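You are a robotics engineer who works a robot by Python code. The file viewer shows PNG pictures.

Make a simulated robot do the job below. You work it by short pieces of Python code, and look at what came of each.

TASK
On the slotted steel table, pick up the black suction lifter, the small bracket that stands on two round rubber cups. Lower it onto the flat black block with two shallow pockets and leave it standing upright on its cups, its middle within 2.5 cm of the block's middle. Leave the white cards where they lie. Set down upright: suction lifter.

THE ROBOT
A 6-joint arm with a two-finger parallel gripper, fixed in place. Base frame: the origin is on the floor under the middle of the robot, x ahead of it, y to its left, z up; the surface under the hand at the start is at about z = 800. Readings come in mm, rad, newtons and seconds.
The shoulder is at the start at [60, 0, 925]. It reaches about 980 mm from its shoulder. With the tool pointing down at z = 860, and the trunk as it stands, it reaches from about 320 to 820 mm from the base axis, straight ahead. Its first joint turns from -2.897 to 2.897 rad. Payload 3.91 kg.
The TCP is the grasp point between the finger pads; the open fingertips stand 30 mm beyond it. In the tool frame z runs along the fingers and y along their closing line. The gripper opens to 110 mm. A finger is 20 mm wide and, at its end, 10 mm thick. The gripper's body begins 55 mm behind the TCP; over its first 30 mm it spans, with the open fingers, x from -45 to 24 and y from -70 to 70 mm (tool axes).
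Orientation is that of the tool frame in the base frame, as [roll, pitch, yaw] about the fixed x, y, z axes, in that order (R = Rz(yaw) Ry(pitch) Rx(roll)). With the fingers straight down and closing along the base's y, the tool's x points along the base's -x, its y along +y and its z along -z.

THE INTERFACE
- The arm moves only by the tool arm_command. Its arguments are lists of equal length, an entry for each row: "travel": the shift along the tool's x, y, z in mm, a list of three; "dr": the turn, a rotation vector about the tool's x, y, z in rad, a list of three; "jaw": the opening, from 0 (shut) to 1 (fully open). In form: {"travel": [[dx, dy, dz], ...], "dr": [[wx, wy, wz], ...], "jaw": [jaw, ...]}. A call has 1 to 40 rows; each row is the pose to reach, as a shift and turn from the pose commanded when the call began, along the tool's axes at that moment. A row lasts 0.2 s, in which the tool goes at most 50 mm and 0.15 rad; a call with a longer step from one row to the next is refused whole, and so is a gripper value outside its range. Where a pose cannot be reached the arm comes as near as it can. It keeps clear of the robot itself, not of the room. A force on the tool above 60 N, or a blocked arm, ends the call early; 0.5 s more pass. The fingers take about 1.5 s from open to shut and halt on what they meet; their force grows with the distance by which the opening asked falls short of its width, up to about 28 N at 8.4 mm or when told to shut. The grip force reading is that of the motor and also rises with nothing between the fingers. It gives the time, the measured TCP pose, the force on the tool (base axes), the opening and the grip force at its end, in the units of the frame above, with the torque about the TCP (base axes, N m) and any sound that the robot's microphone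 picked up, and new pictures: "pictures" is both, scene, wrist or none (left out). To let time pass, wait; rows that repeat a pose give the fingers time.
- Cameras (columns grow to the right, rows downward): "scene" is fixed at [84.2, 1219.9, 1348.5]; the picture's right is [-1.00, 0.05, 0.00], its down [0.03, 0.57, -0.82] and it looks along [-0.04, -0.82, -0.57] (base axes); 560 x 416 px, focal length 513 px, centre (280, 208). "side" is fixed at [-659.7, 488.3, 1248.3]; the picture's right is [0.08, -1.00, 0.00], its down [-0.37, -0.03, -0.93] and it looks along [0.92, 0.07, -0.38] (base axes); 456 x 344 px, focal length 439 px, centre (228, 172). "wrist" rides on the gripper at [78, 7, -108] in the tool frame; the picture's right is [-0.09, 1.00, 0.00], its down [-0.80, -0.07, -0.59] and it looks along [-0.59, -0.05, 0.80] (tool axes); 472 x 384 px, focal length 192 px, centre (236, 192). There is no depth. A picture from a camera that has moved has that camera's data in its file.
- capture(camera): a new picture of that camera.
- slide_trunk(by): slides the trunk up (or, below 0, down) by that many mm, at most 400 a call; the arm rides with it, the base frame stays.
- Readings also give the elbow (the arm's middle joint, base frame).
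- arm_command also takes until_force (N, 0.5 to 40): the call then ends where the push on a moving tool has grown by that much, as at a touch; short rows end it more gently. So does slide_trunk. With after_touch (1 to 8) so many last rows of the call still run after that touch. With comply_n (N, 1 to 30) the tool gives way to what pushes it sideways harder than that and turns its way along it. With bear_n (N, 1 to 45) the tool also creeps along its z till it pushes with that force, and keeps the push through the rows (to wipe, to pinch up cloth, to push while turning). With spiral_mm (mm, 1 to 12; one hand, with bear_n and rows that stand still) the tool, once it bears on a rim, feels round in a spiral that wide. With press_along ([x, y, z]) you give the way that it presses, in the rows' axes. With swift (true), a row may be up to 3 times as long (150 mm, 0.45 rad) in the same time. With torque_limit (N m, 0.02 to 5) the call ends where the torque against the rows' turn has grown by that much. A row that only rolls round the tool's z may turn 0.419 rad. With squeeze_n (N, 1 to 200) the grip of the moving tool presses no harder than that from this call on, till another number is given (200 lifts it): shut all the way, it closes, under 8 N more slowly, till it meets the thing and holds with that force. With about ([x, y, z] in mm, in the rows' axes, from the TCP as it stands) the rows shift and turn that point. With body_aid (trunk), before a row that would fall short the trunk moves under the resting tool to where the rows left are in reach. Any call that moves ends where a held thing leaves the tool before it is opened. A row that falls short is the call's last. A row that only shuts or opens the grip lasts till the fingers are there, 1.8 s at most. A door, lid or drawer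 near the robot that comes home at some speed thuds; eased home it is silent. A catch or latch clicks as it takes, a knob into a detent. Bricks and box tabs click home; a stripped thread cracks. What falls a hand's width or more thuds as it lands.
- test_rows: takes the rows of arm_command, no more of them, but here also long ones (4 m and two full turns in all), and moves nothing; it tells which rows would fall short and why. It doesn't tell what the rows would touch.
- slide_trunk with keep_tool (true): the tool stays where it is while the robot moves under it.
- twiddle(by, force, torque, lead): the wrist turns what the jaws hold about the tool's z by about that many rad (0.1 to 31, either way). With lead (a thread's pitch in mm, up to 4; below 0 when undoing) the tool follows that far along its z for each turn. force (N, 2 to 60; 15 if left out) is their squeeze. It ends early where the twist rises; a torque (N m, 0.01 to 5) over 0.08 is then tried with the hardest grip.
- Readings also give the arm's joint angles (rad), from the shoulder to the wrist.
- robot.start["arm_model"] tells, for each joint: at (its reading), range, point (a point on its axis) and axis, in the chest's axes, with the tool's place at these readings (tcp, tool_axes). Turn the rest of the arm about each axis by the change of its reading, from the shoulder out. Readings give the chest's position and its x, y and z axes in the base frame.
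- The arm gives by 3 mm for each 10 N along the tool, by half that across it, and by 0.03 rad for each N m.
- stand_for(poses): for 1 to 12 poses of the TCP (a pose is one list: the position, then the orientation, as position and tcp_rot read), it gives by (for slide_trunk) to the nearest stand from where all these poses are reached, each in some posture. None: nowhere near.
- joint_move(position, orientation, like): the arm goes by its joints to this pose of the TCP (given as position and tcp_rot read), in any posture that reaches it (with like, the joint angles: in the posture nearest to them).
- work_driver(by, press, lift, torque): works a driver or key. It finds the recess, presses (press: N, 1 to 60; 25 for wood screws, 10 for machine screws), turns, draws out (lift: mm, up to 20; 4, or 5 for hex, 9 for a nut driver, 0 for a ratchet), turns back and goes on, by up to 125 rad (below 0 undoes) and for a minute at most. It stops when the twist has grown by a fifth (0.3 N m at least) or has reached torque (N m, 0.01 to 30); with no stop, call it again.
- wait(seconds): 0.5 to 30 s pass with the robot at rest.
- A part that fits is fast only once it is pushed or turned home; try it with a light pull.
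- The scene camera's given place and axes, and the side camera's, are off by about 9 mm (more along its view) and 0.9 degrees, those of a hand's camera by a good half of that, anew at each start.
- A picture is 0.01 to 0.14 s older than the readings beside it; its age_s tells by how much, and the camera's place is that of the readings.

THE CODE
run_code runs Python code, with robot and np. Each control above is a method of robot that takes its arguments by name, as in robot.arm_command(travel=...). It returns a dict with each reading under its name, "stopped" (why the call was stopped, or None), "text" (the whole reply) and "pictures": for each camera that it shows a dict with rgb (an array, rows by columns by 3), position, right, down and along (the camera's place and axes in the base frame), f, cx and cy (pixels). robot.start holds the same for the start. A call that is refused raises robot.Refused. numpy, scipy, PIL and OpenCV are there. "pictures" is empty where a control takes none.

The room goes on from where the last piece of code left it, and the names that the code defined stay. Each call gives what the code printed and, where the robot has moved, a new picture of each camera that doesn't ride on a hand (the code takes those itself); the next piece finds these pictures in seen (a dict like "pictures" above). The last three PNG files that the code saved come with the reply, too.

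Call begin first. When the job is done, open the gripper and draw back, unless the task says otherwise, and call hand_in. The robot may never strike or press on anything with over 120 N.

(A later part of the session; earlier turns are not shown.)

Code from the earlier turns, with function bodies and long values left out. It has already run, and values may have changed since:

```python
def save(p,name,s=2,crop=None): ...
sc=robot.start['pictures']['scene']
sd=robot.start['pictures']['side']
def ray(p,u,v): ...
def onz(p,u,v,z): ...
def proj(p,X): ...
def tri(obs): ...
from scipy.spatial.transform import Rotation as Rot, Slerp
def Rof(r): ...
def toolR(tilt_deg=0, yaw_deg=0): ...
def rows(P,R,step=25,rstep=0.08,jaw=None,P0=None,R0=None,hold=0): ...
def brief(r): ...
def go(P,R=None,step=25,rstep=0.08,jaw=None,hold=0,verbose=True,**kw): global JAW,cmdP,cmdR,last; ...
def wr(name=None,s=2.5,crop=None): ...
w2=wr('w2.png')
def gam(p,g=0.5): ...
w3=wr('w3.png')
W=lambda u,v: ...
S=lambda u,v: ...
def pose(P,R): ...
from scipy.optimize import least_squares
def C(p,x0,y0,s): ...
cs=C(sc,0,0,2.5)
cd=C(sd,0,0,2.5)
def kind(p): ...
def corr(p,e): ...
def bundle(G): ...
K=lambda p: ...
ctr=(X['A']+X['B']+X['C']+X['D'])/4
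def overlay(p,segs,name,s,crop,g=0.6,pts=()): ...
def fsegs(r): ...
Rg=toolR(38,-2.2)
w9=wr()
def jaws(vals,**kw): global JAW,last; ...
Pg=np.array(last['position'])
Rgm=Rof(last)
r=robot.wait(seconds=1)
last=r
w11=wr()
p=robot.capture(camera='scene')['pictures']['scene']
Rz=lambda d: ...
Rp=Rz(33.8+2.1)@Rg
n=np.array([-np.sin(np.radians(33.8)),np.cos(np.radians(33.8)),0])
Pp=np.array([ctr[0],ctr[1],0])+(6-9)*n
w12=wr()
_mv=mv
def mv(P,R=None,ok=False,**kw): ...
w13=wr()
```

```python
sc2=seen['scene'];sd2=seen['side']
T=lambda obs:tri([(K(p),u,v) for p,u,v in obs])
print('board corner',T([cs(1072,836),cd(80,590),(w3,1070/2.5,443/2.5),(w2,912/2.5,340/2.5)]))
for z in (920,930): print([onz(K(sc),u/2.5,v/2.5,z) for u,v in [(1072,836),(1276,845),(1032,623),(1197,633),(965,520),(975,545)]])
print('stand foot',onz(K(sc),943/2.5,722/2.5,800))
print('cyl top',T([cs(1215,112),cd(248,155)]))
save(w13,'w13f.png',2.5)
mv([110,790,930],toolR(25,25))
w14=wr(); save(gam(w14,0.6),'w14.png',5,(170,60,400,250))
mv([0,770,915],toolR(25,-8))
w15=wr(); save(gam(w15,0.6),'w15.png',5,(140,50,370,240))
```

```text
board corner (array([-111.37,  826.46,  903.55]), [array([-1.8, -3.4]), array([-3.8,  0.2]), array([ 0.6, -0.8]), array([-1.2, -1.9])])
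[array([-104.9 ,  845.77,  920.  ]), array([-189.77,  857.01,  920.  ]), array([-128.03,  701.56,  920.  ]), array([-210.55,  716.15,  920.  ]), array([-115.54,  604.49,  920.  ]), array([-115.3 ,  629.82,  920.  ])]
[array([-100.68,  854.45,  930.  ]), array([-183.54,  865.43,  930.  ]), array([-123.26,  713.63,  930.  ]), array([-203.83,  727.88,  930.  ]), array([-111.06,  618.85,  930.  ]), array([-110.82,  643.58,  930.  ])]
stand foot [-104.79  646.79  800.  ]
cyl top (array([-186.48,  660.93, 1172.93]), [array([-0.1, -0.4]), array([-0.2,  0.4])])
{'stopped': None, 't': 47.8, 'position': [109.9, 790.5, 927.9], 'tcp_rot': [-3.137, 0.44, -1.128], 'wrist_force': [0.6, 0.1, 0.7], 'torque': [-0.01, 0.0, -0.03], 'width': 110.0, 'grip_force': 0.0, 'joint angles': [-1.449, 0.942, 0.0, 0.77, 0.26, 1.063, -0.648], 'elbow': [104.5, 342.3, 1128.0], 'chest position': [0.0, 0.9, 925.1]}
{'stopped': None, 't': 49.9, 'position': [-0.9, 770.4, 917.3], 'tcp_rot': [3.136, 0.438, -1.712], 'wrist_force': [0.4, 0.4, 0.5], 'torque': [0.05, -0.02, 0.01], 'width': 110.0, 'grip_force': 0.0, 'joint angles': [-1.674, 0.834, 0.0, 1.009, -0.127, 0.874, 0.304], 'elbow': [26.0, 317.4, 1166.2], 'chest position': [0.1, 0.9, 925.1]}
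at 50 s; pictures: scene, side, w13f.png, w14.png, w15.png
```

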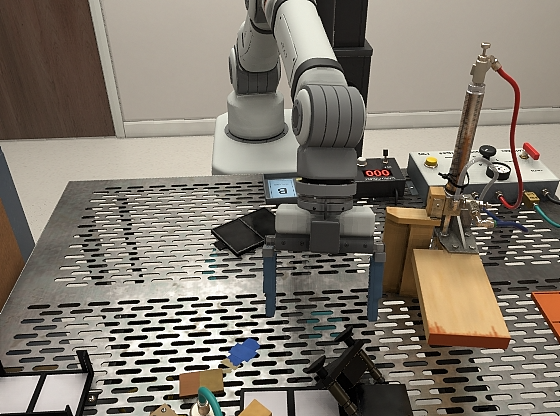

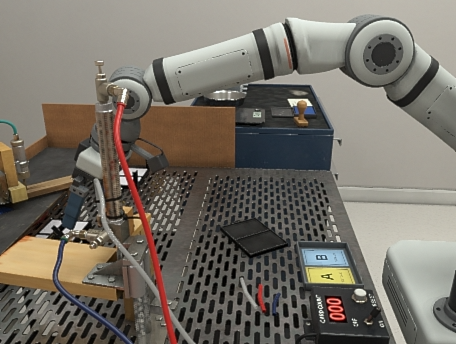

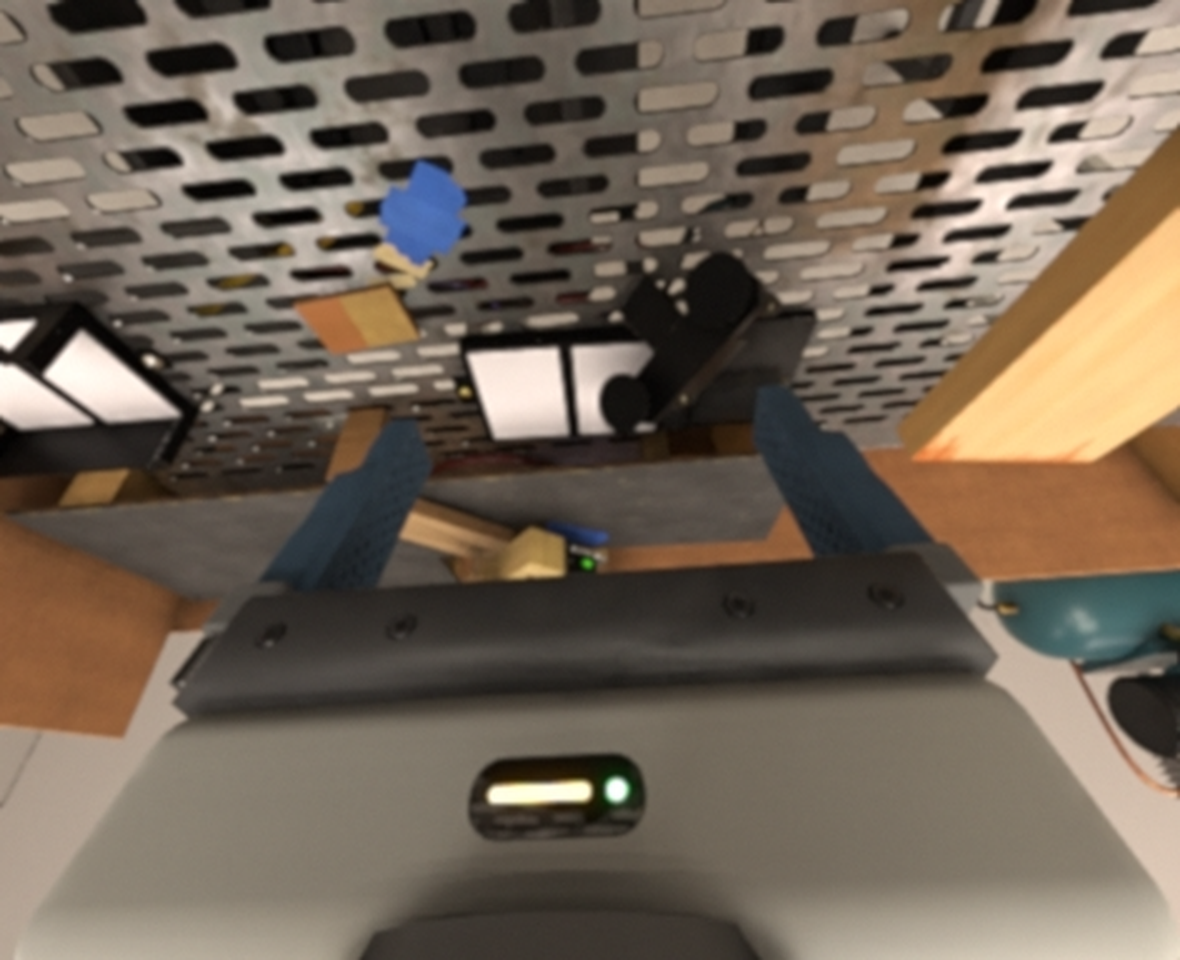

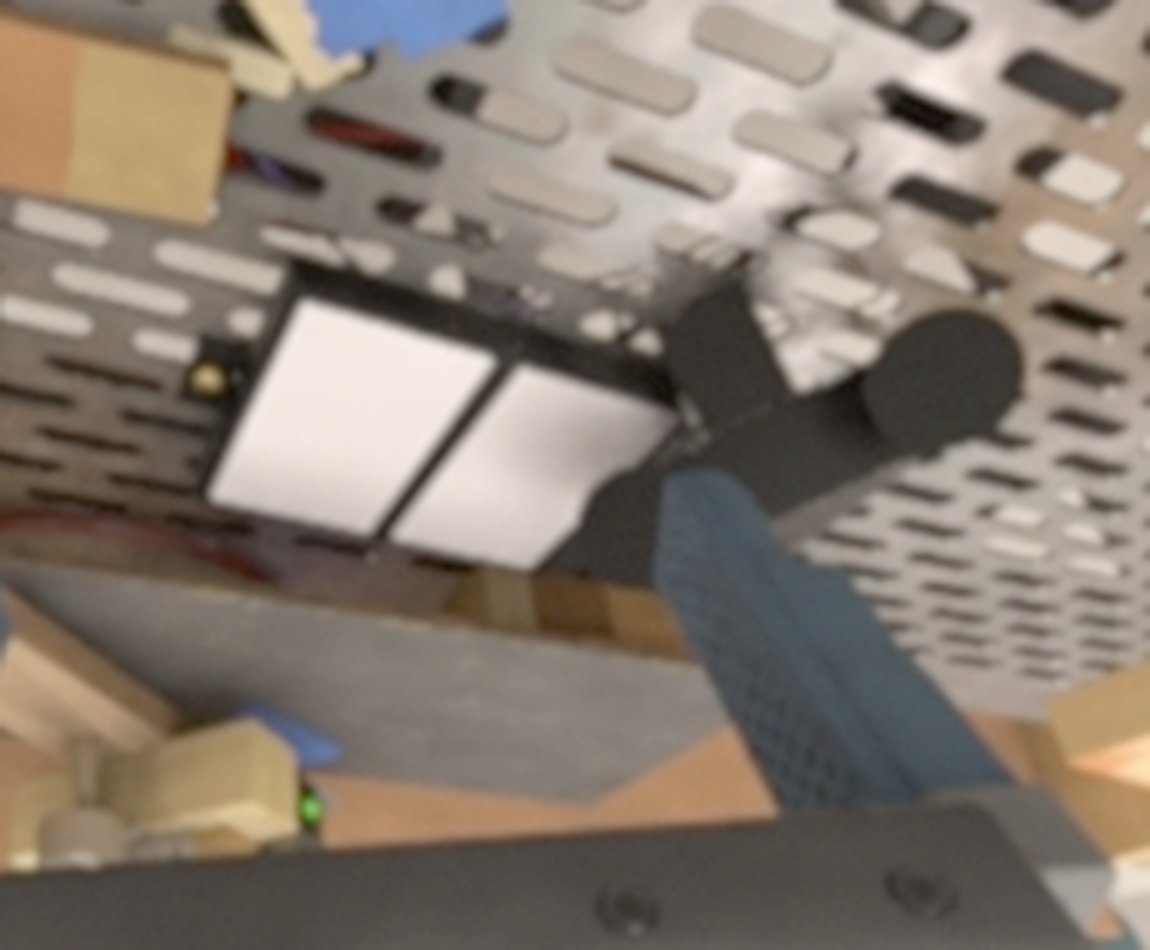

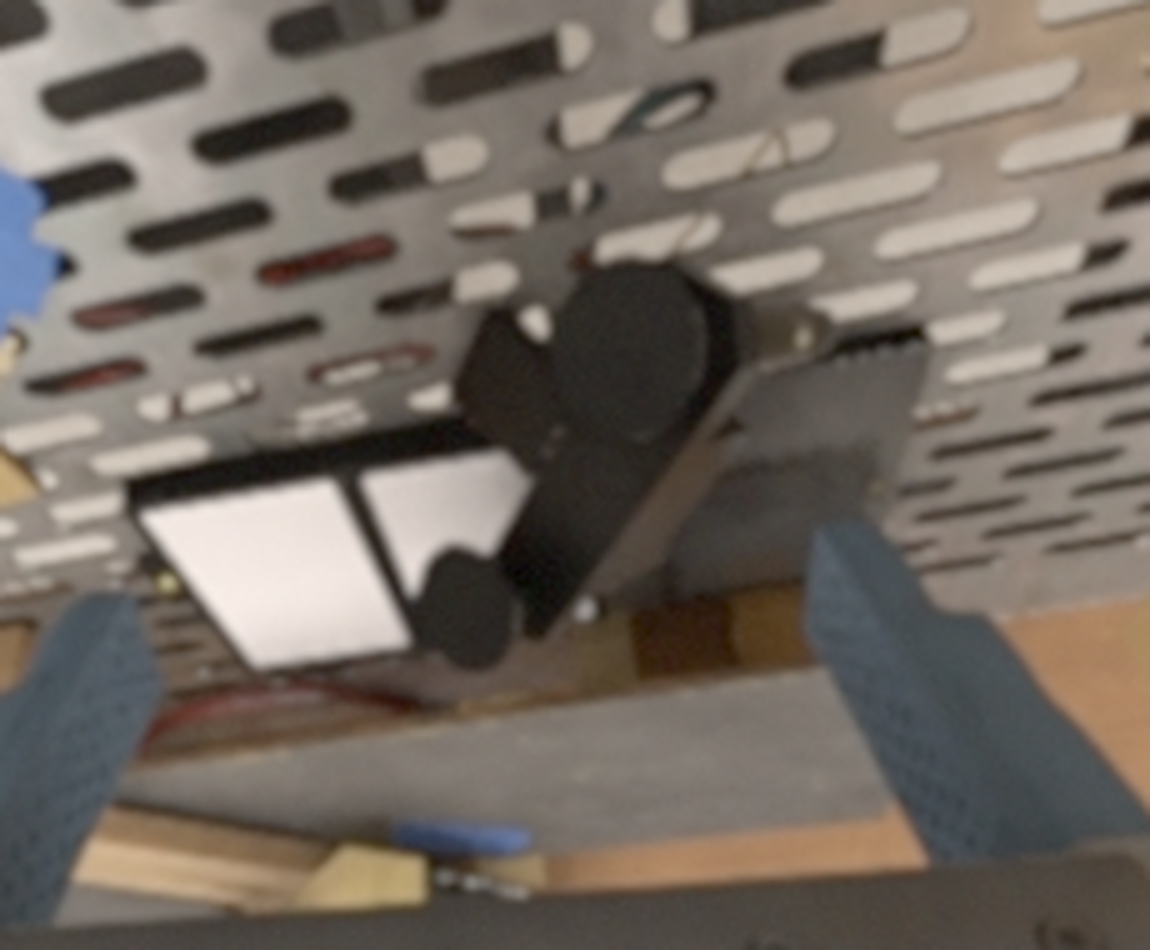

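```python
def box(lo,hi):
    import itertools
    c=[np.array(p,float) for p in itertools.product(*zip(lo,hi))]
    return [(c[i],c[j]) for i in range(8) for j in range(i) if np.sum(c[i]!=c[j])==1]
def circ(cx,r,z,N=20):
    P=[np.array([cx+r*np.cos(t),r*np.sin(t),z]) for t in np.linspace(0,2*np.pi,N+1)]
    return list(zip(P[:-1],P[1:]))
def model():
    s=box([-44,-11.5,20.5],[44,11.5,26.5])+box([-11,-45,18.5],[11,-11.5,26.5])+box([-19,-8,26.5],[19,8,49.5])
    for cx in (-34.5,34.5):
        s+=circ(cx,15,0)+circ(cx,5,9)+circ(cx,6.3,28)+circ(cx,6.3,54)+circ(cx,5.5,69)+circ(cx,4.5,76)
    return s
def place(segs,P,R): return [(P+R@a,P+R@b) for a,b in segs]
L0=(np.array([41.8,852.2,812.]),Rz(-2.2))
overlay(w9,place(model(),*L0),'o1.png',7,(160,90,310,230))
overlay(sc,place(model(),*L0),'o2.png',10,(240,350,350,416))
overlay(sd,place(model(),*L0),'o3.png',14,(25,180,105,250))
```

```text
at 50 s; pictures: o1.png, o2.png, o3.png
```

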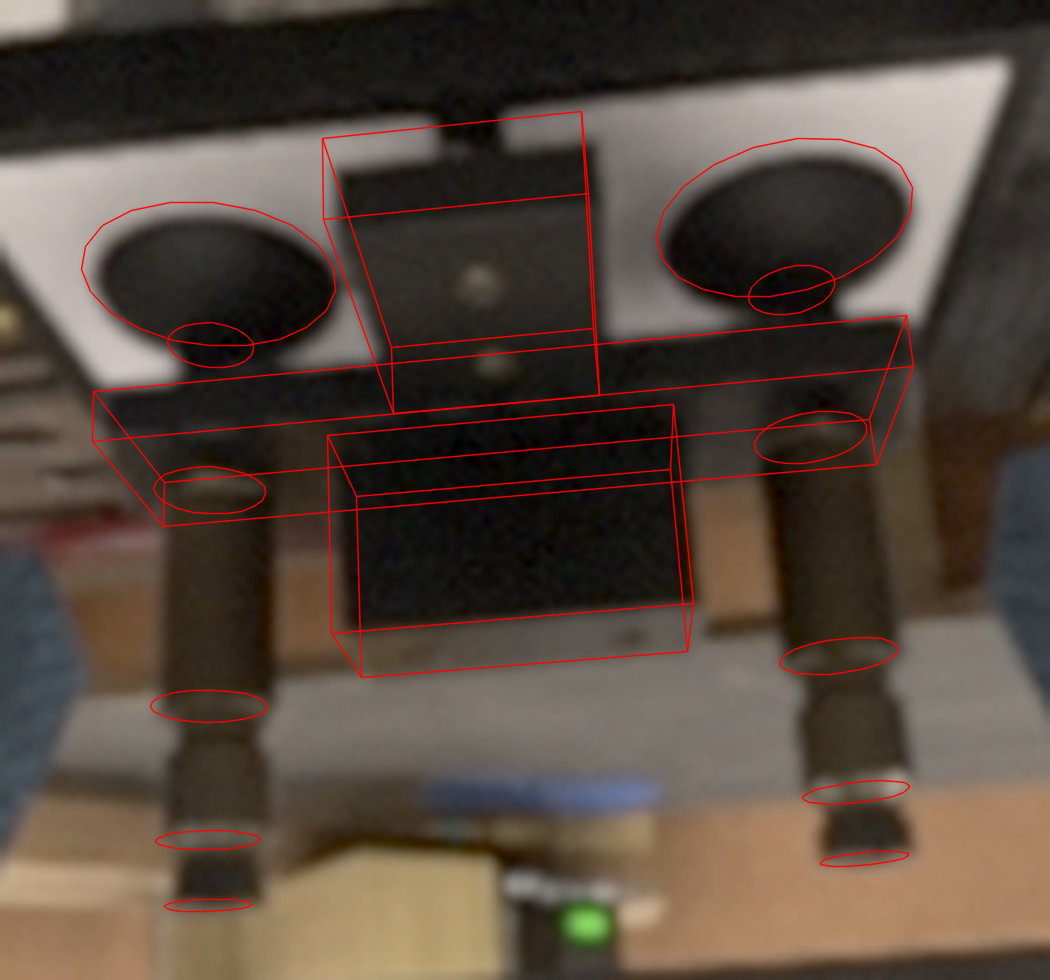

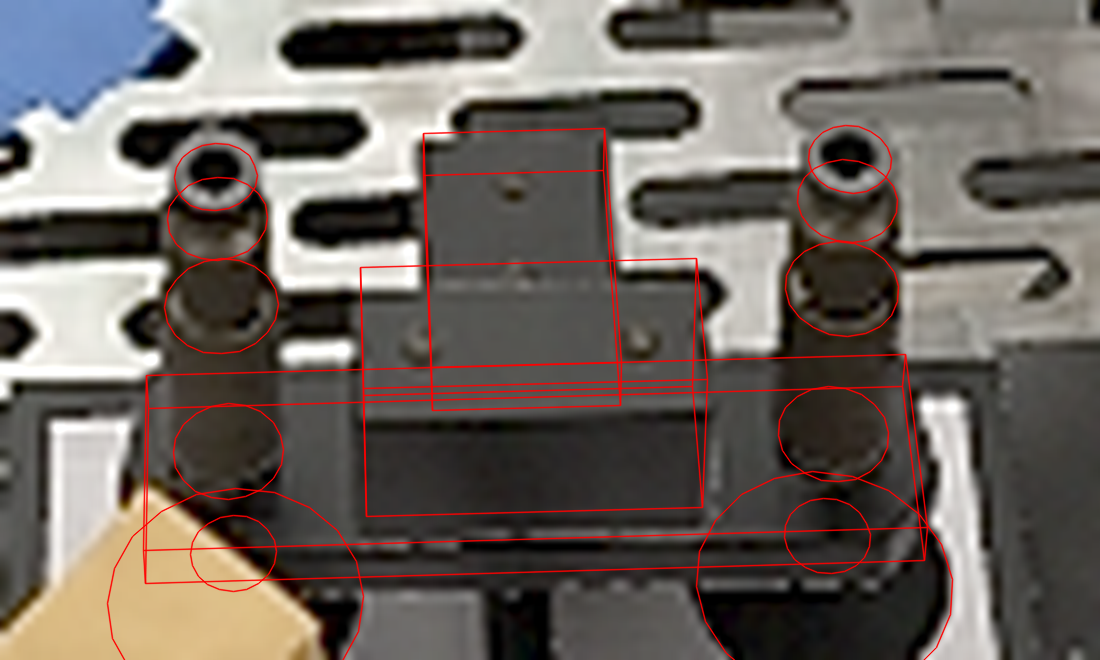

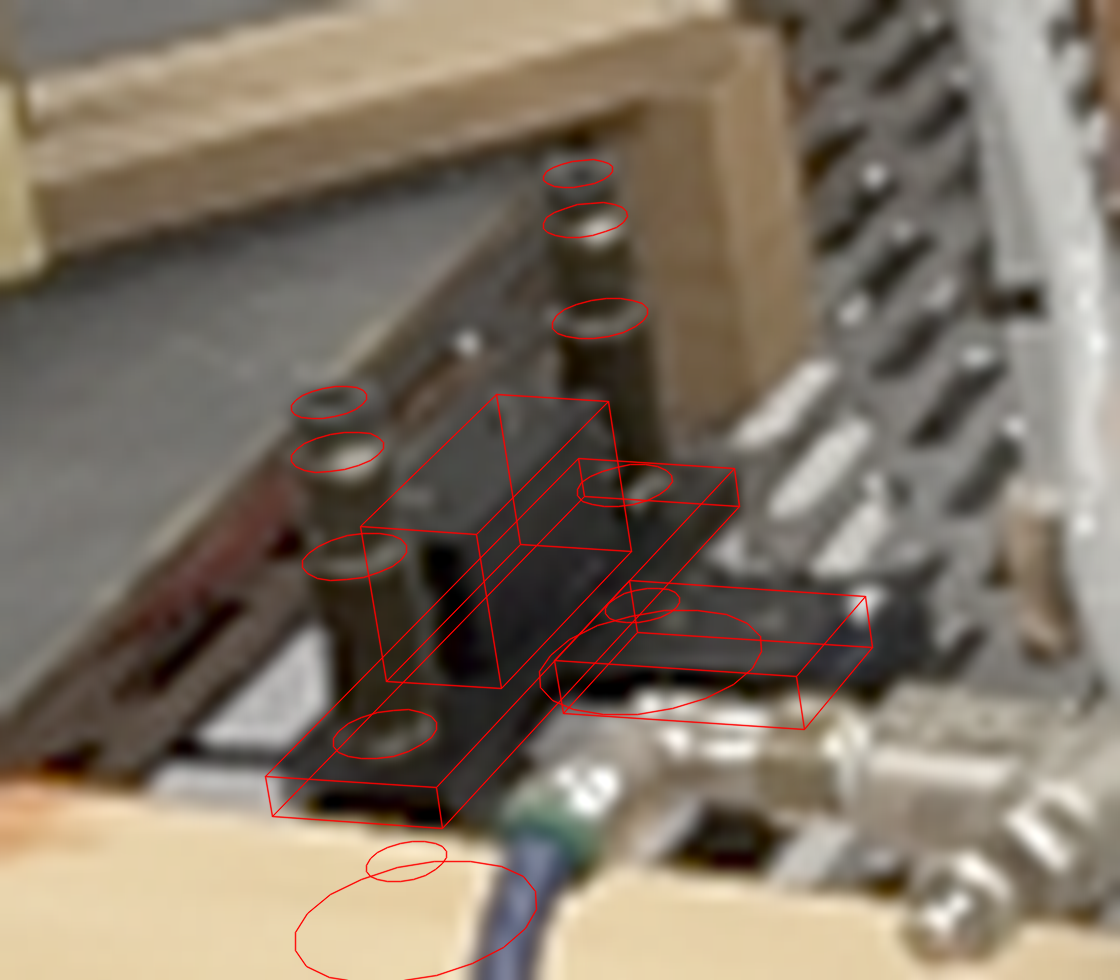

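```python
def model():
    s=box([-44,-11,20.5],[44,12.5,26.5])+box([-11,-44,20.5],[11,-11,26.5])+box([-19,-6,26.5],[19,10,49.5])
    for cx in (-34.5,34.5):
        s+=circ(cx,14,0)+circ(cx,5,9)+circ(cx,6.3,28)+circ(cx,6.3,54)+circ(cx,5.5,69)+circ(cx,4.5,76)
    return s
def fitpose(obs,P0,R0):
    def res(x):
        R=Rot.from_rotvec(x[3:]).as_matrix()@R0
        return np.concatenate([proj(K(p),x[:3]+R@np.array(m,float))-[u,v] for m,(p,u,v) in obs])
    s=least_squares(res,np.r_[P0,0,0,0],loss='soft_l1')
    print('res',s.fun.round(1))
    return s.x[:3],Rot.from_rotvec(s.x[3:]).as_matrix()@R0
s12=C(sc2,220,310,7);c13=C(w13,130,40,5);c14=C(w14,170,60,5);c15=C(w15,140,50,5)
cp=[34.5,0,0];cm=[-34.5,0,0];tp=[11,-44,20.5];tm=[-11,-44,20.5]
obs=[(cp,s12(866,165)),(cm,s12(665,378)),([34.5,0,76],s12(1133,495)),([-34.5,0,54],s12(885,668)),([34.5,0,54],s12(1067,420)),
(cp,c13(790,380)),(cm,c13(600,605)),(tp,c13(640,352)),(tm,c13(598,418)),(cp,c14(943,380)),(tp,c14(742,282)),(tm,c14(667,330)),
(cp,c15(628,350)),(cm,c15(466,608)),(tp,c15(493,312)),(tm,c15(453,385))]
R0=np.c_[[-.707,-.707,0],[-.3,.3,.9],[-.64,.64,-.43]];U,_,Vt=np.linalg.svd(R0);R0=U@Vt
L1=fitpose(obs,[0,810,850],R0);print(L1)
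for nm,m in dict(cp=cp,cm=cm,tp=tp,tm=tm,tp2=[11,-44,26.5],tm2=[-11,-44,26.5],pp=[34.5,0,76],pm=[-34.5,0,76],blk=[0,2,38]).items(): print(nm,L1[0]+L1[1]@m)
overlay(w15,place(model(),*L1),'o1.png',8,(200,85,330,200))
overlay(sc2,place(model(),*L1),'o2.png',10,(290,315,400,416))
overlay(w14,place(model(),*L1),'o3.png',8,(260,95,390,200))
```

```text
res [ 1.5  0.4  2.   0.4  2.5  2.5  0.3 -2.7  0.5 -1.2 -1.   0.2 -1.   0.1
  0.3 -0.4 -1.4  0.3  1.  -0.4 -0.1 -1.2 -2.4 -1.1 -0.1  0.8 -0.2  0.7
 -0.  -1.  -0.1  0.8]
(array([ -9.47, 801.34, 853.48]), array([[-0.62, -0.53, -0.58],
       [-0.77,  0.26,  0.59],
       [-0.16,  0.81, -0.57]]))
cp [-30.83 774.82 847.95]
cm [ 11.9  827.85 859.01]
tp [ -4.84 793.5  804.55]
tm [  8.79 810.41 808.07]
tp2 [ -8.31 797.01 801.14]
tm2 [  5.31 813.92 804.67]
pp [-74.86 819.29 804.82]
pm [-32.13 872.33 815.88]
blk [-32.54 824.09 833.53]
at 50 s; pictures: o1.png, o2.png, o3.png
```

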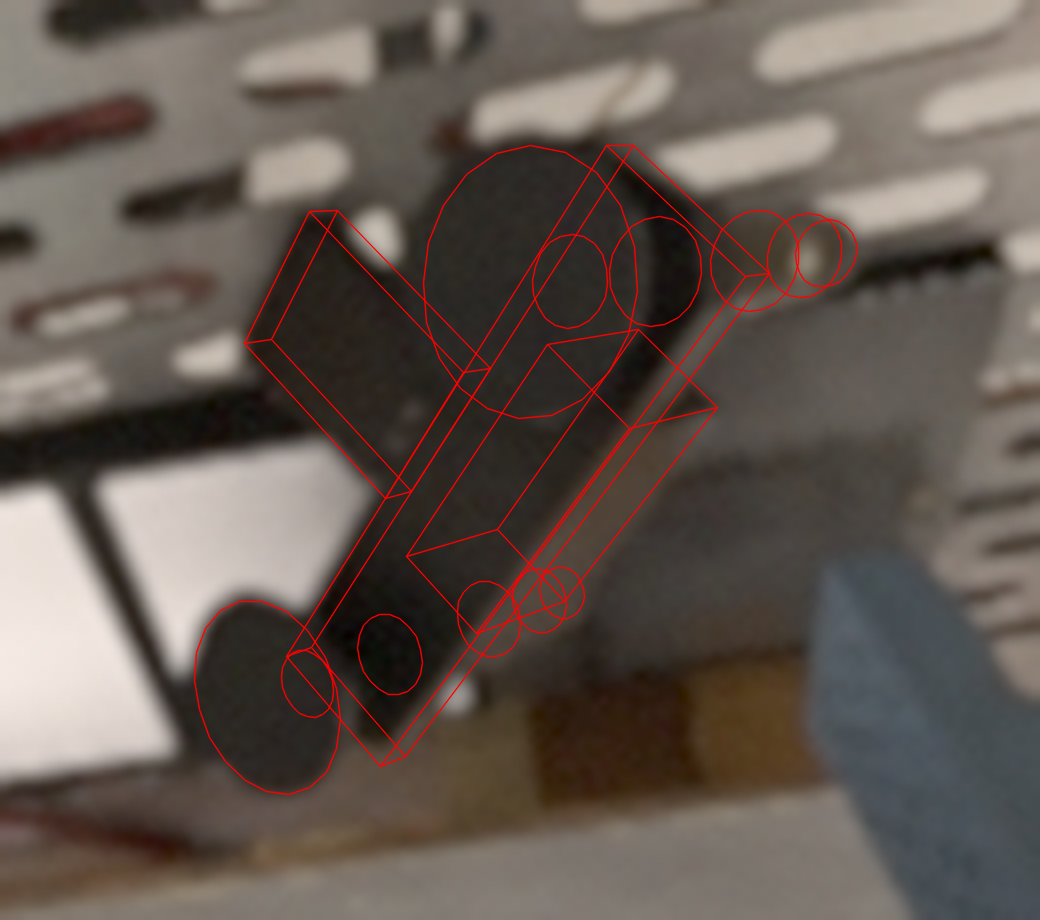

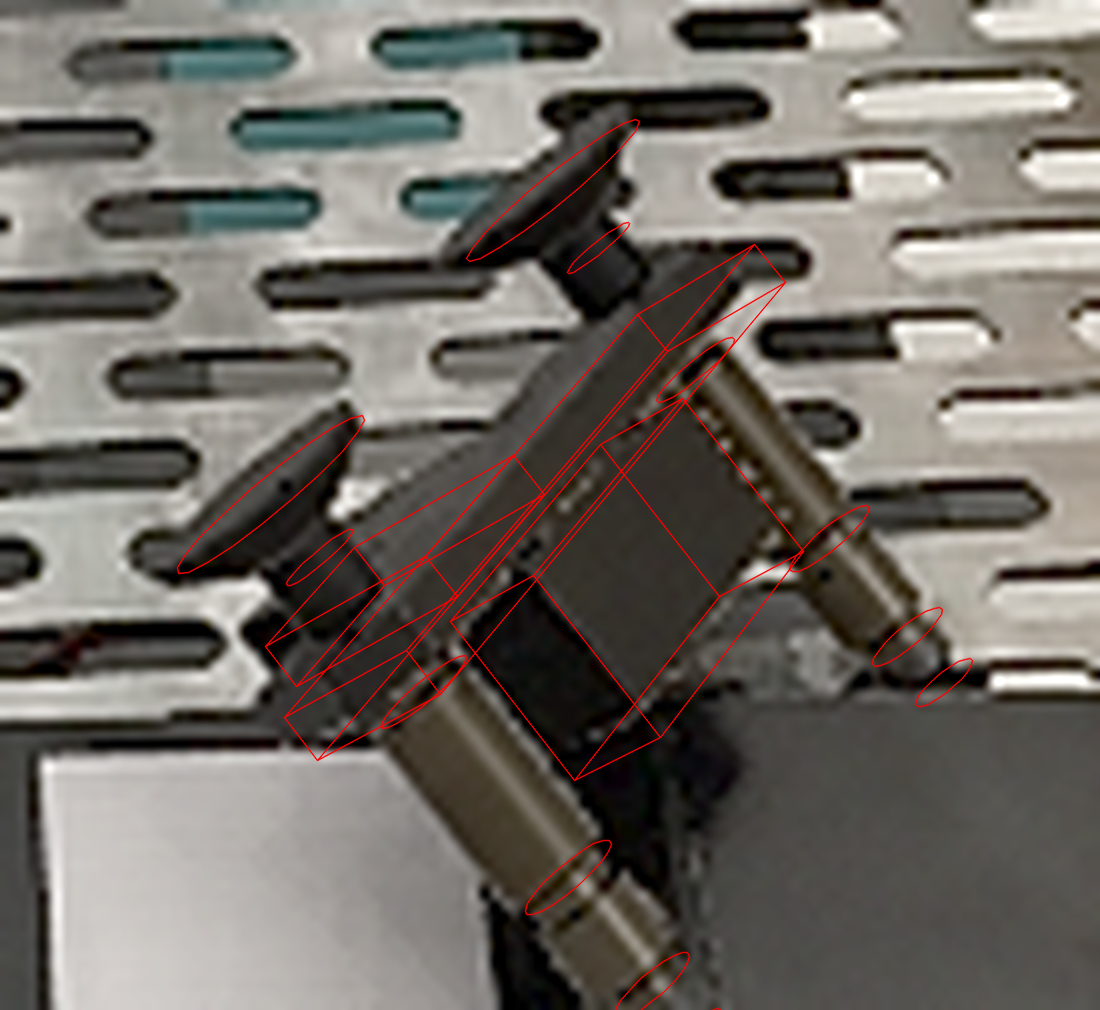

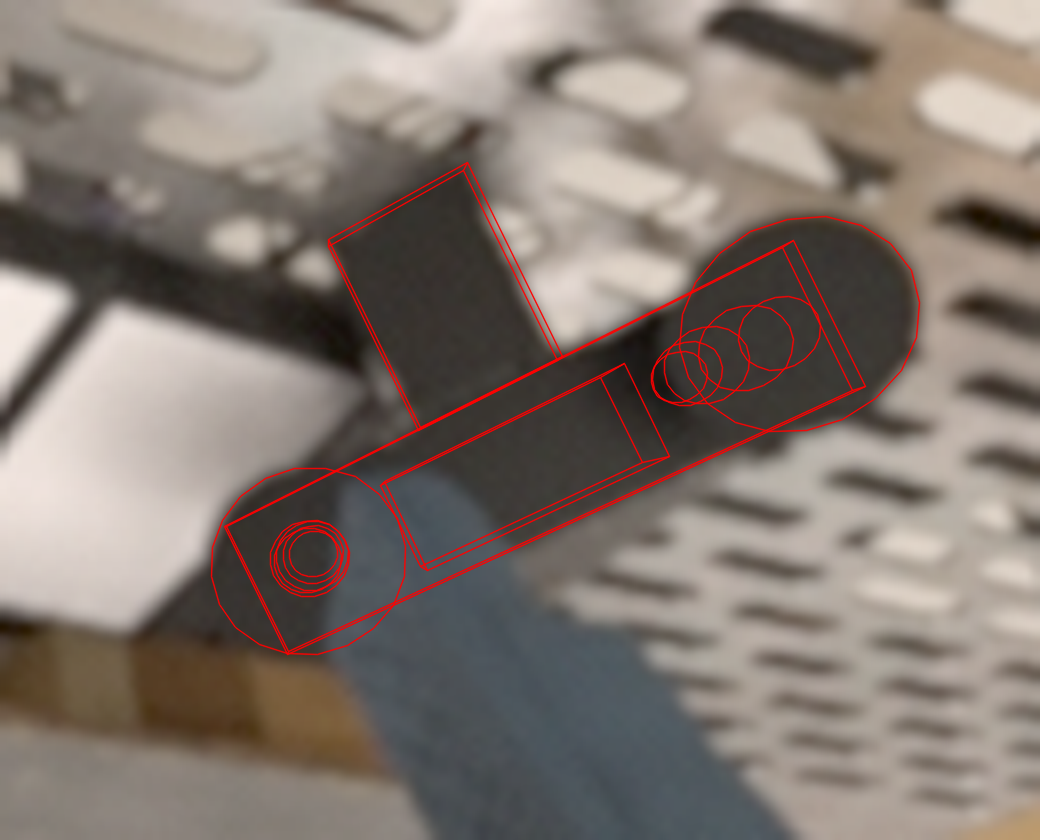

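```python
def sdbox(p,lo,hi):
    lo=np.array(lo,float);hi=np.array(hi,float);q=np.abs(p-(lo+hi)/2)-(hi-lo)/2
    return np.linalg.norm(np.maximum(q,0),axis=1)+np.minimum(q.max(1),0)
def sdcyl(p,cx,r,z0,z1):
    q=np.c_[np.hypot(p[:,0]-cx,p[:,1])-r,np.abs(p[:,2]-(z0+z1)/2)-(z1-z0)/2]
    return np.linalg.norm(np.maximum(q,0),axis=1)+np.minimum(q.max(1),0)
def grid(lo,hi,st=2): 
    return np.array(np.meshgrid(*[np.linspace(a,b,int(np.ceil((b-a)/st))+1) for a,b in zip(lo,hi)])).reshape(3,-1).T
def handpts(w):
    h=w/2;f=np.r_[grid([-10,h,2],[10,h+10,30]),grid([-10,h,-55],[10,h+14.5,2])]
    return {'f+':f,'f-':f*[1,-1,1],'body':grid([-45,-62,-85],[24,62,-55],6),'back':grid([-50,-62,-150],[40,62,-85],10),'cam':grid([62,-12,-140],[105,26,-95],8)}
def clear(P,R,w,L,env=True):
    out={}
    for k,pt in handpts(w).items():
        b=P+pt@R.T;p=(b-L[0])@L[1]
        d={'plate':sdbox(p,[-45,-11,20.5],[45,12.5,26.5]),'tongue':sdbox(p,[-11,-44,20.5],[11,-11,26.5]),'blk':sdbox(p,[-19,-6,26.5],[19,10,49.5]),
           'cup':np.minimum(*[sdcyl(p,c,14.3,0,4) for c in(-34.5,34.5)]),'stem':np.minimum(*[sdcyl(p,c,7,4,20.5) for c in(-34.5,34.5)]),'post':np.minimum(*[sdcyl(p,c,6.3,26,76) for c in(-34.5,34.5)]),
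           'table':b[:,2]-800,'holder':sdbox(b,[-95,824.5,800],[103,915,813]),'board':sdbox(b,[-230,590,800],[-105,840,925])}
        out[k]={n:round(float(v.min()),1) for n,v in d.items() if v.min()<25}
    return out
def graspC(L,beta=3,y0=-23.5,zt=28,back=0):
    b=np.radians(beta);t=np.array([0,-np.sin(b),np.cos(b)]);y=np.array([1.,0,0]);x=np.cross(y,t)
    return L[0]+L[1]@(np.array([0,y0,zt])-(30+back)*t),L[1]@np.c_[x,y,t]
for beta,y0,zt in [(0,-23,28),(3,-23.5,28),(8,-25,28),(3,-23,27)]:
    P,R=graspC(L1,beta,y0,zt);print(beta,y0,zt,P,clear(P,R,29,L1))
P,R=graspC(L1,back=50);print(P,clear(P,R,29,L1))
print(robot.test_rows(**rows([60,740,930],toolR(35,25)))['text'],robot.test_rows(**rows(P,R))['text'])
```

```text
0 -23 28 [  3.88 794.22 836.04] {'f+': {'plate': 2.0, 'tongue': 3.5, 'blk': 7.0, 'cup': 0.0, 'stem': 8.2, 'post': 10.1, 'table': 7.0, 'holder': 23.9}, 'f-': {'plate': 2.0, 'tongue': 3.5, 'blk': 7.0, 'cup': 0.0, 'stem': 8.2, 'post': 10.1, 'table': 13.3, 'holder': 1.2}, 'body': {}, 'back': {}, 'cam': {'table': 1.0}}
3 -23.5 28 [  3.29 794.52 836.88] {'f+': {'plate': 2.1, 'tongue': 3.5, 'blk': 7.4, 'cup': -0.6, 'stem': 7.1, 'post': 10.4, 'table': 6.9, 'holder': 23.6}, 'f-': {'plate': 2.1, 'tongue': 3.5, 'blk': 7.4, 'cup': -0.6, 'stem': 7.1, 'post': 10.4, 'table': 13.2, 'holder': 1.1}, 'body': {}, 'back': {}, 'cam': {'table': 9.0}}
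8 -25 28 [  2.56 794.95 837.63] {'f+': {'plate': 2.9, 'tongue': 3.5, 'blk': 8.6, 'cup': -1.7, 'stem': 6.0, 'post': 11.4, 'table': 6.3, 'holder': 23.0}, 'f-': {'plate': 2.9, 'tongue': 3.5, 'blk': 8.6, 'cup': -1.7, 'stem': 6.0, 'post': 11.4, 'table': 12.5, 'holder': 0.8}, 'body': {}, 'back': {}, 'cam': {'table': 21.8}}
3 -23 27 [  3.6  794.06 837.85] {'f+': {'plate': 1.7, 'tongue': 3.5, 'blk': 7.0, 'cup': 0.4, 'stem': 7.3, 'post': 10.0, 'table': 7.9, 'holder': 24.4}, 'f-': {'plate': 1.7, 'tongue': 3.5, 'blk': 7.0, 'cup': 0.4, 'stem': 7.3, 'post': 10.0, 'table': 14.1, 'holder': 2.1}, 'body': {}, 'back': {}, 'cam': {'table': 10.0}}
[ 30.83 765.98 867.33] {'f+': {'cup': 21.4}, 'f-': {'cup': 21.4}, 'body': {}, 'back': {}, 'cam': {}}
every row is in reach every row is in reach
at 50 s; pictures: scene, side
```

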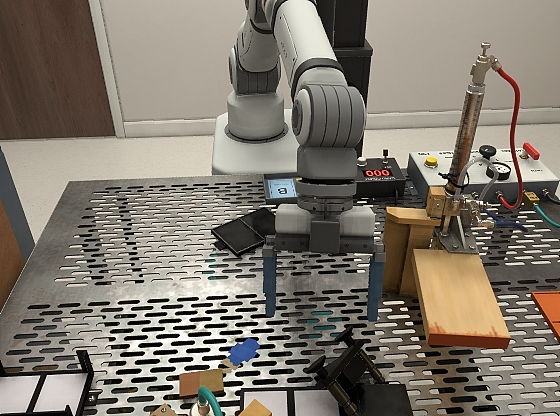

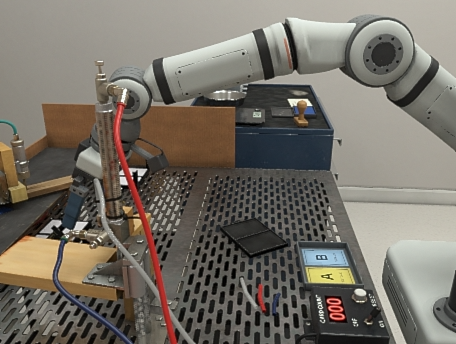

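```python
mv([60,740,930],toolR(35,25),jaw=29/110)
P,R=graspC(L1,4,-23.5,27,back=50)
mv(P+[0,0,15],R,step=15)
mv(P,R,step=5,until_force=6)
def handsegs(r):
    P=np.array(r['position']);R=Rof(r);h=r['width']/2;s=[]
    for sg in (1,-1):
        s+=box([-10,sg*h,2],[10,sg*(h+10),30])
    return place(s,P,R)
w16=wr(); overlay(w16,place(model(),*L1)+handsegs(last),'o1.png',7,(155,100,325,240))
save(gam(w16,0.45),'o2.png',7,(155,100,325,240))
p=robot.capture(camera='scene')['pictures']['scene']; overlay(p,place(model(),*L1)+handsegs(last),'o3.png',7,(240,280,400,416))
```

```text
{'stopped': None, 't': 52.0, 'position': [61.6, 741.2, 931.5], 'tcp_rot': [3.141, 0.61, -1.141], 'wrist_force': [-0.5, -0.2, 0.5], 'torque': [0.04, -0.01, 0.02], 'width': 40.1, 'grip_force': 0.1, 'joint angles': [-1.492, 0.681, 0.0, 1.3, 0.469, 0.667, -0.806], 'elbow': [83.3, 281.3, 1215.3], 'chest position': [0.0, 0.9, 925.1]}
{'stopped': None, 't': 54.1, 'position': [29.1, 763.6, 882.2], 'tcp_rot': [-2.891, 0.869, -0.482], 'wrist_force': [-0.8, -0.8, -0.1], 'torque': [-0.02, -0.01, -0.01], 'width': 28.8, 'grip_force': 0.1, 'joint angles': [-1.449, 0.819, 0.0, 1.3, 1.141, 0.728, -1.881], 'elbow': [99.2, 315.1, 1168.9], 'chest position': [0.2, 0.9, 925.1]}
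{'stopped': None, 't': 55.2, 'position': [31.7, 766.4, 867.4], 'tcp_rot': [-2.895, 0.878, -0.487], 'wrist_force': [-0.3, 0.9, 1.3], 'torque': [-0.02, -0.02, 0.04], 'width': 28.8, 'grip_force': 0.1, 'joint angles': [-1.443, 0.843, 0.0, 1.297, 1.173, 0.728, -1.916], 'elbow': [99.4, 319.5, 1163.0], 'chest position': [0.2, 1.0, 925.1]}
at 55 s; pictures: scene, side, o1.png, o2.png, o3.png
```

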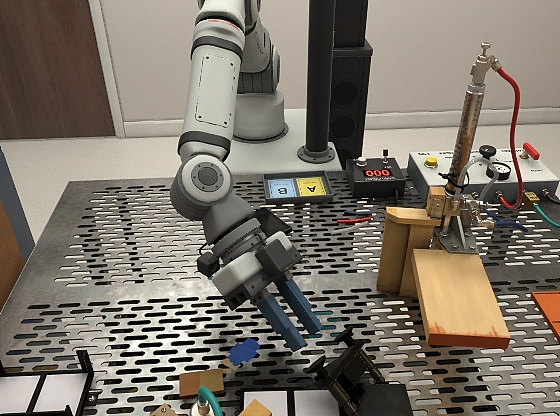

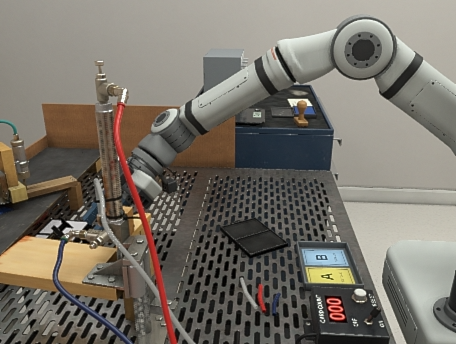

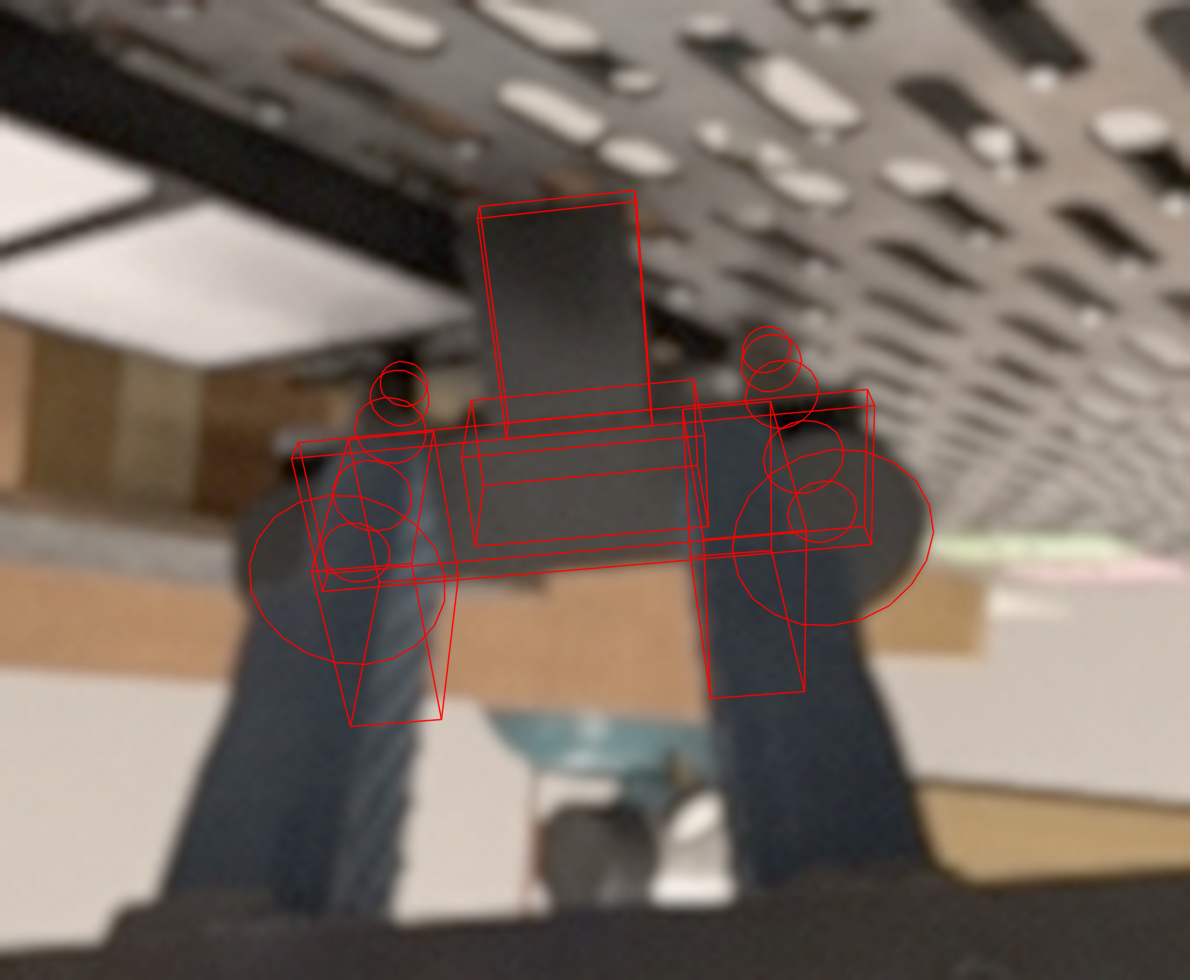

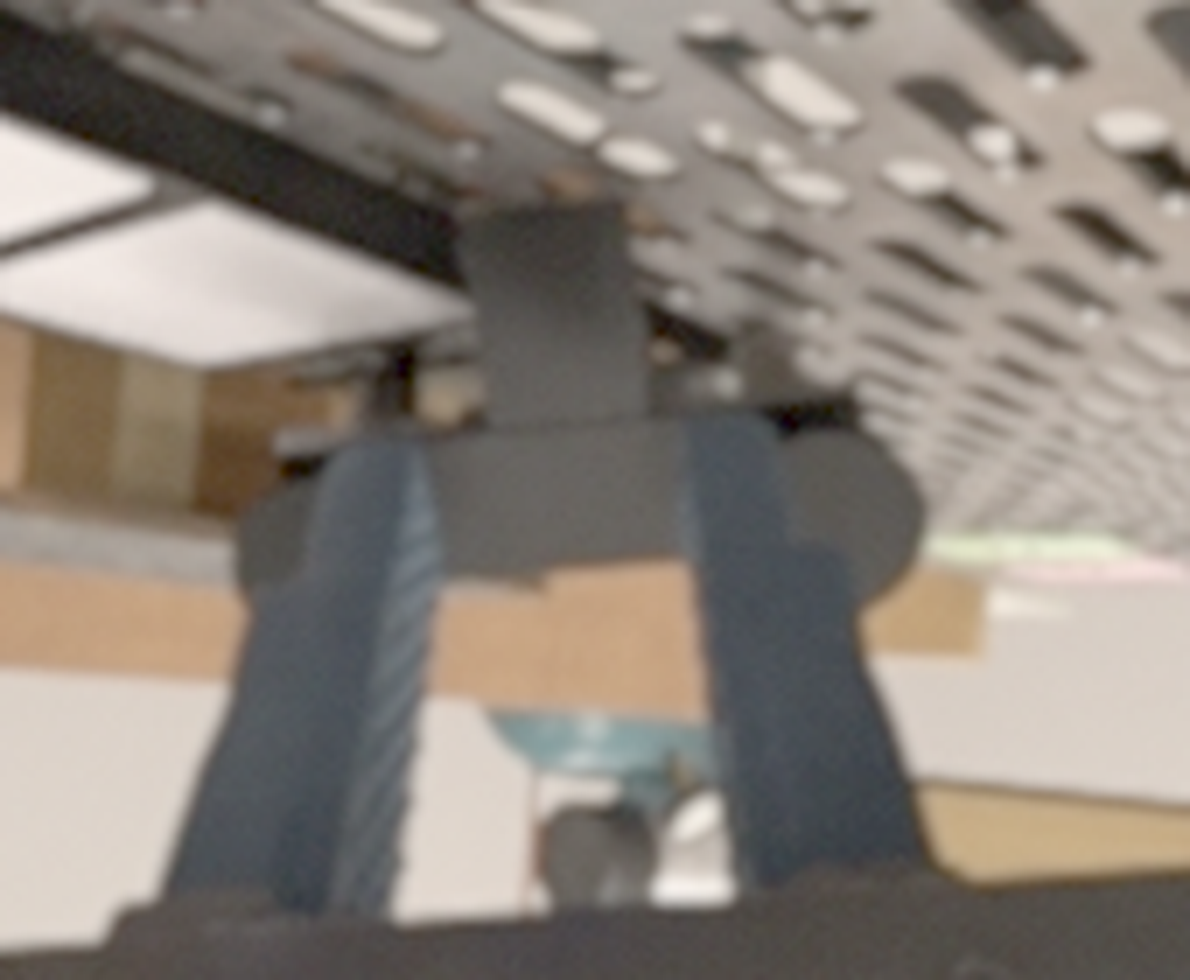

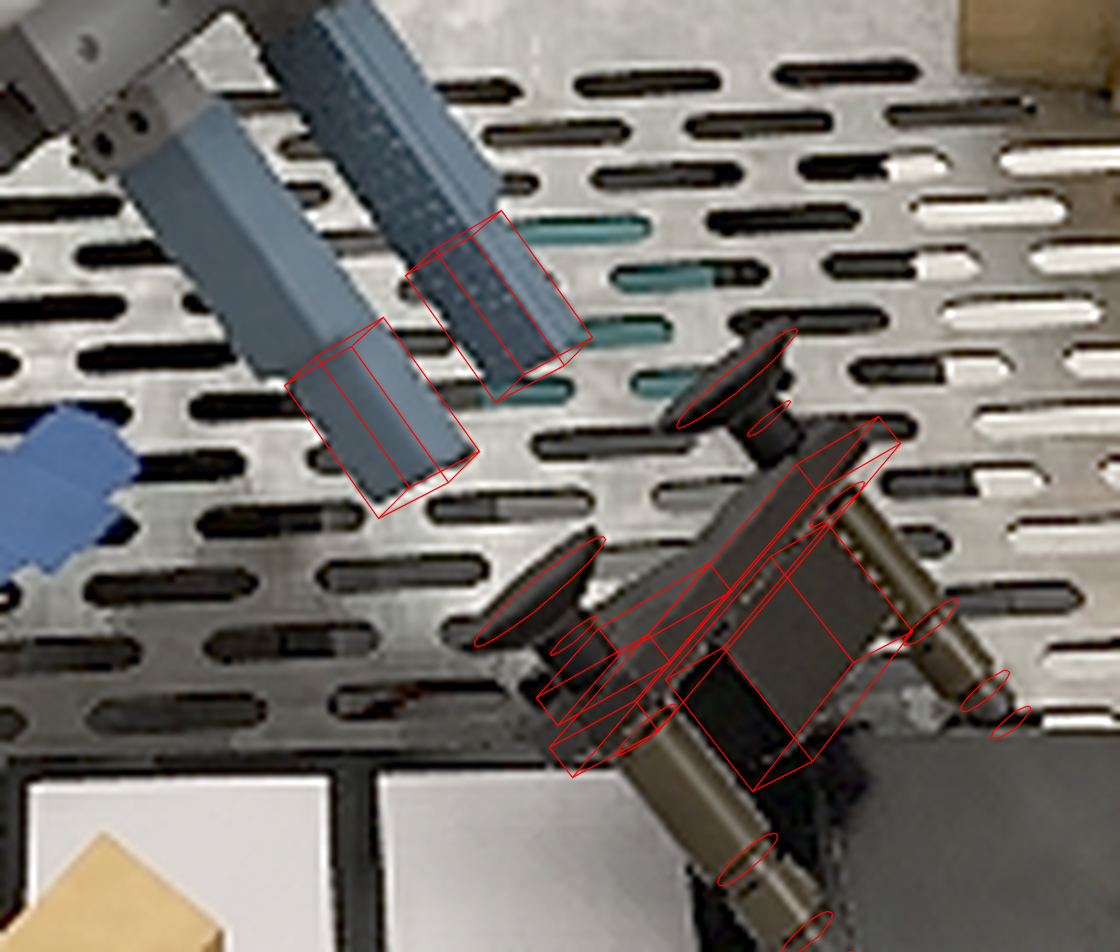

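```python
c16=C(w16,155,100,7)
new=[([-11,-44,26.5],c16(462,213)),([11,-44,26.5],c16(622,198)),([-11,-11,20.5],c16(490,428)),([11,-11,20.5],c16(650,413)),(cp,c16(824,517)),(cm,c16(333,562))]
L1b=fitpose(obs+new+new,*L1);print(L1b, (L1b[0]-L1[0])@L1[1], np.degrees(Rot.from_matrix(L1[1].T@L1b[1]).as_rotvec()))
for nm,m in dict(cp=cp,cm=cm,tp2=[11,-44,26.5],tm2=[-11,-44,26.5],pp=[34.5,0,76],pm=[-34.5,0,76],tc=[0,-23,23.5]).items(): print(nm,L1b[0]+L1b[1]@m)
for beta,y0,zt in [(3,-23.5,28),(4,-24,27),(4,-23.5,27)]:
    P,R=graspC(L1b,beta,y0,zt);print(beta,y0,zt,P,clear(P,R,28,L1b))
P,R=graspC(L1b,4,-24,27,back=18)
mv(P,R,step=4,until_force=3,jaw=28.8/110)
w17=wr(); overlay(w17,place(model(),*L1b)+handsegs(last),'o1.png',7,(155,100,325,240))
save(gam(w17,0.45),'o2.png',7,(155,100,325,240))
p=robot.capture(camera='scene')['pictures']['scene']; save(gam(p,0.6),'o3.png',8,(260,300,400,416))
```

```text
res [ 1.1  1.9  1.4  1.5  2.8  3.8  0.2 -1.7  0.5  0.1 -2.1  0.2 -1.7 -0.1
  0.1  0.2 -1.5  0.8 -0.8 -1.  -1.5 -0.8 -3.6 -0.8 -0.9  0.5 -0.7  0.4
  0.3 -0.5  0.2  1.2  1.2 -1.9  0.4 -2.1  1.3  0.6 -0.8  0.7  0.   1.7
  1.   1.8  1.2 -1.9  0.4 -2.1  1.3  0.6 -0.8  0.7  0.   1.7  1.   1.8]
(array([ -8.73, 802.19, 852.15]), array([[-0.62, -0.52, -0.59],
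       [-0.77,  0.24,  0.6 ],
       [-0.17,  0.82, -0.55]])) [-0.9  -1.24  0.82] [-1.42 -0.42 -0.22]
cp [-30.17 775.79 846.37]
cm [ 12.72 828.59 857.93]
tp2 [ -8.35 798.98 799.72]
tm2 [  5.32 815.82 803.41]
pp [-74.84 821.16 804.87]
pm [-31.94 873.96 816.43]
tc [-10.63 810.67 820.44]
3 -23.5 28 [  3.78 795.73 835.22] {'f+': {'plate': 2.1, 'tongue': 3.0, 'blk': 7.4, 'cup': -0.6, 'stem': 7.3, 'post': 10.7, 'table': 5.6, 'holder': 21.5}, 'f-': {'plate': 2.1, 'tongue': 3.0, 'blk': 7.4, 'cup': -0.6, 'stem': 7.3, 'post': 10.7, 'table': 12.0, 'holder': 0.0}, 'body': {}, 'back': {}, 'cam': {'table': 3.7}}
4 -24 27 [  4.34 795.16 835.77] {'f+': {'plate': 2.6, 'tongue': 3.0, 'blk': 7.9, 'cup': 0.2, 'stem': 7.7, 'post': 11.1, 'table': 5.9, 'holder': 22.2}, 'f-': {'plate': 2.6, 'tongue': 3.0, 'blk': 7.9, 'cup': 0.2, 'stem': 7.7, 'post': 11.1, 'table': 12.2, 'holder': 0.3}, 'body': {}, 'back': {}, 'cam': {'table': 6.6}}
4 -23.5 27 [  4.08 795.28 836.18] {'f+': {'plate': 2.1, 'tongue': 3.0, 'blk': 7.4, 'cup': 0.2, 'stem': 7.4, 'post': 10.7, 'table': 6.3, 'holder': 22.2}, 'f-': {'plate': 2.1, 'tongue': 3.0, 'blk': 7.4, 'cup': 0.2, 'stem': 7.4, 'post': 10.7, 'table': 12.7, 'holder': 0.7}, 'body': {}, 'back': {}, 'cam': {'table': 7.0}}
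!! t: 57.4
position: [18.7, 780.3, 853.1]
tcp_rot: [-2.873, 0.883, -0.468]
wrist_force: [-0.1, 0.1, 0.1]
torque: [-0.01, -0.01, 0.01]
width: 28.8
grip_force: 0.1
joint angles: [-1.464, 0.888, 0.0, 1.255, 1.197, 0.703, -1.934]
elbow: [91.8, 331.5, 1149.6]
joints allow a turn about the tool's z of: [4.887, -1.047]
trunk travel left (down, up): [-350.0, 260.0]
chest position: [0.1, 1.1, 925.0]
chest axes: [[1.0, 0.0, 0.0001], [0.0, 1.0, -0.0002], [-0.0001, 0.0002, 1.0]]
stopped in row 9: the force on the tool changed by as much as was asked; the commanded pose now lies on the row's line, as far along as the tool got
{'stopped': "stopped in row 9: the force on the tool changed by as much as was asked; the commanded pose now lies on the row's line, as far along as the tool got", 't': 57.4, 'position': [18.7, 780.3, 853.1], 'tcp_rot': [-2.873, 0.883, -0.468], 'wrist_force': [-0.1, 0.1, 0.1], 'torque': [-0.01, -0.01, 0.01], 'width': 28.8, 'grip_force': 0.1, 'joint angles': [-1.464, 0.888, 0.0, 1.255, 1.197, 0.703, -1.934], 'elbow': [91.8, 331.5, 1149.6], 'chest position': [0.1, 1.1, 925.0]}
Traceback (most recent call last):
  File "code21", line 9, in <module>
    mv(P,R,step=4,until_force=3,jaw=28.8/110)
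    ~~^^^^^^^^^^^^^^^^^^^^^^^^^^^^^^^^^^^^^^^
  File "code15", line 5, in mv
    if r['stopped'] and not ok: raise RuntimeError(r['stopped'])
                                ^^^^^^^^^^^^^^^^^^^^^^^^^^^^^^^^
RuntimeError: stopped in row 9: the force on the tool changed by as much as was asked; the commanded pose now lies on the row's line, as far along as the tool got
at 57 s; pictures: scene, side
```

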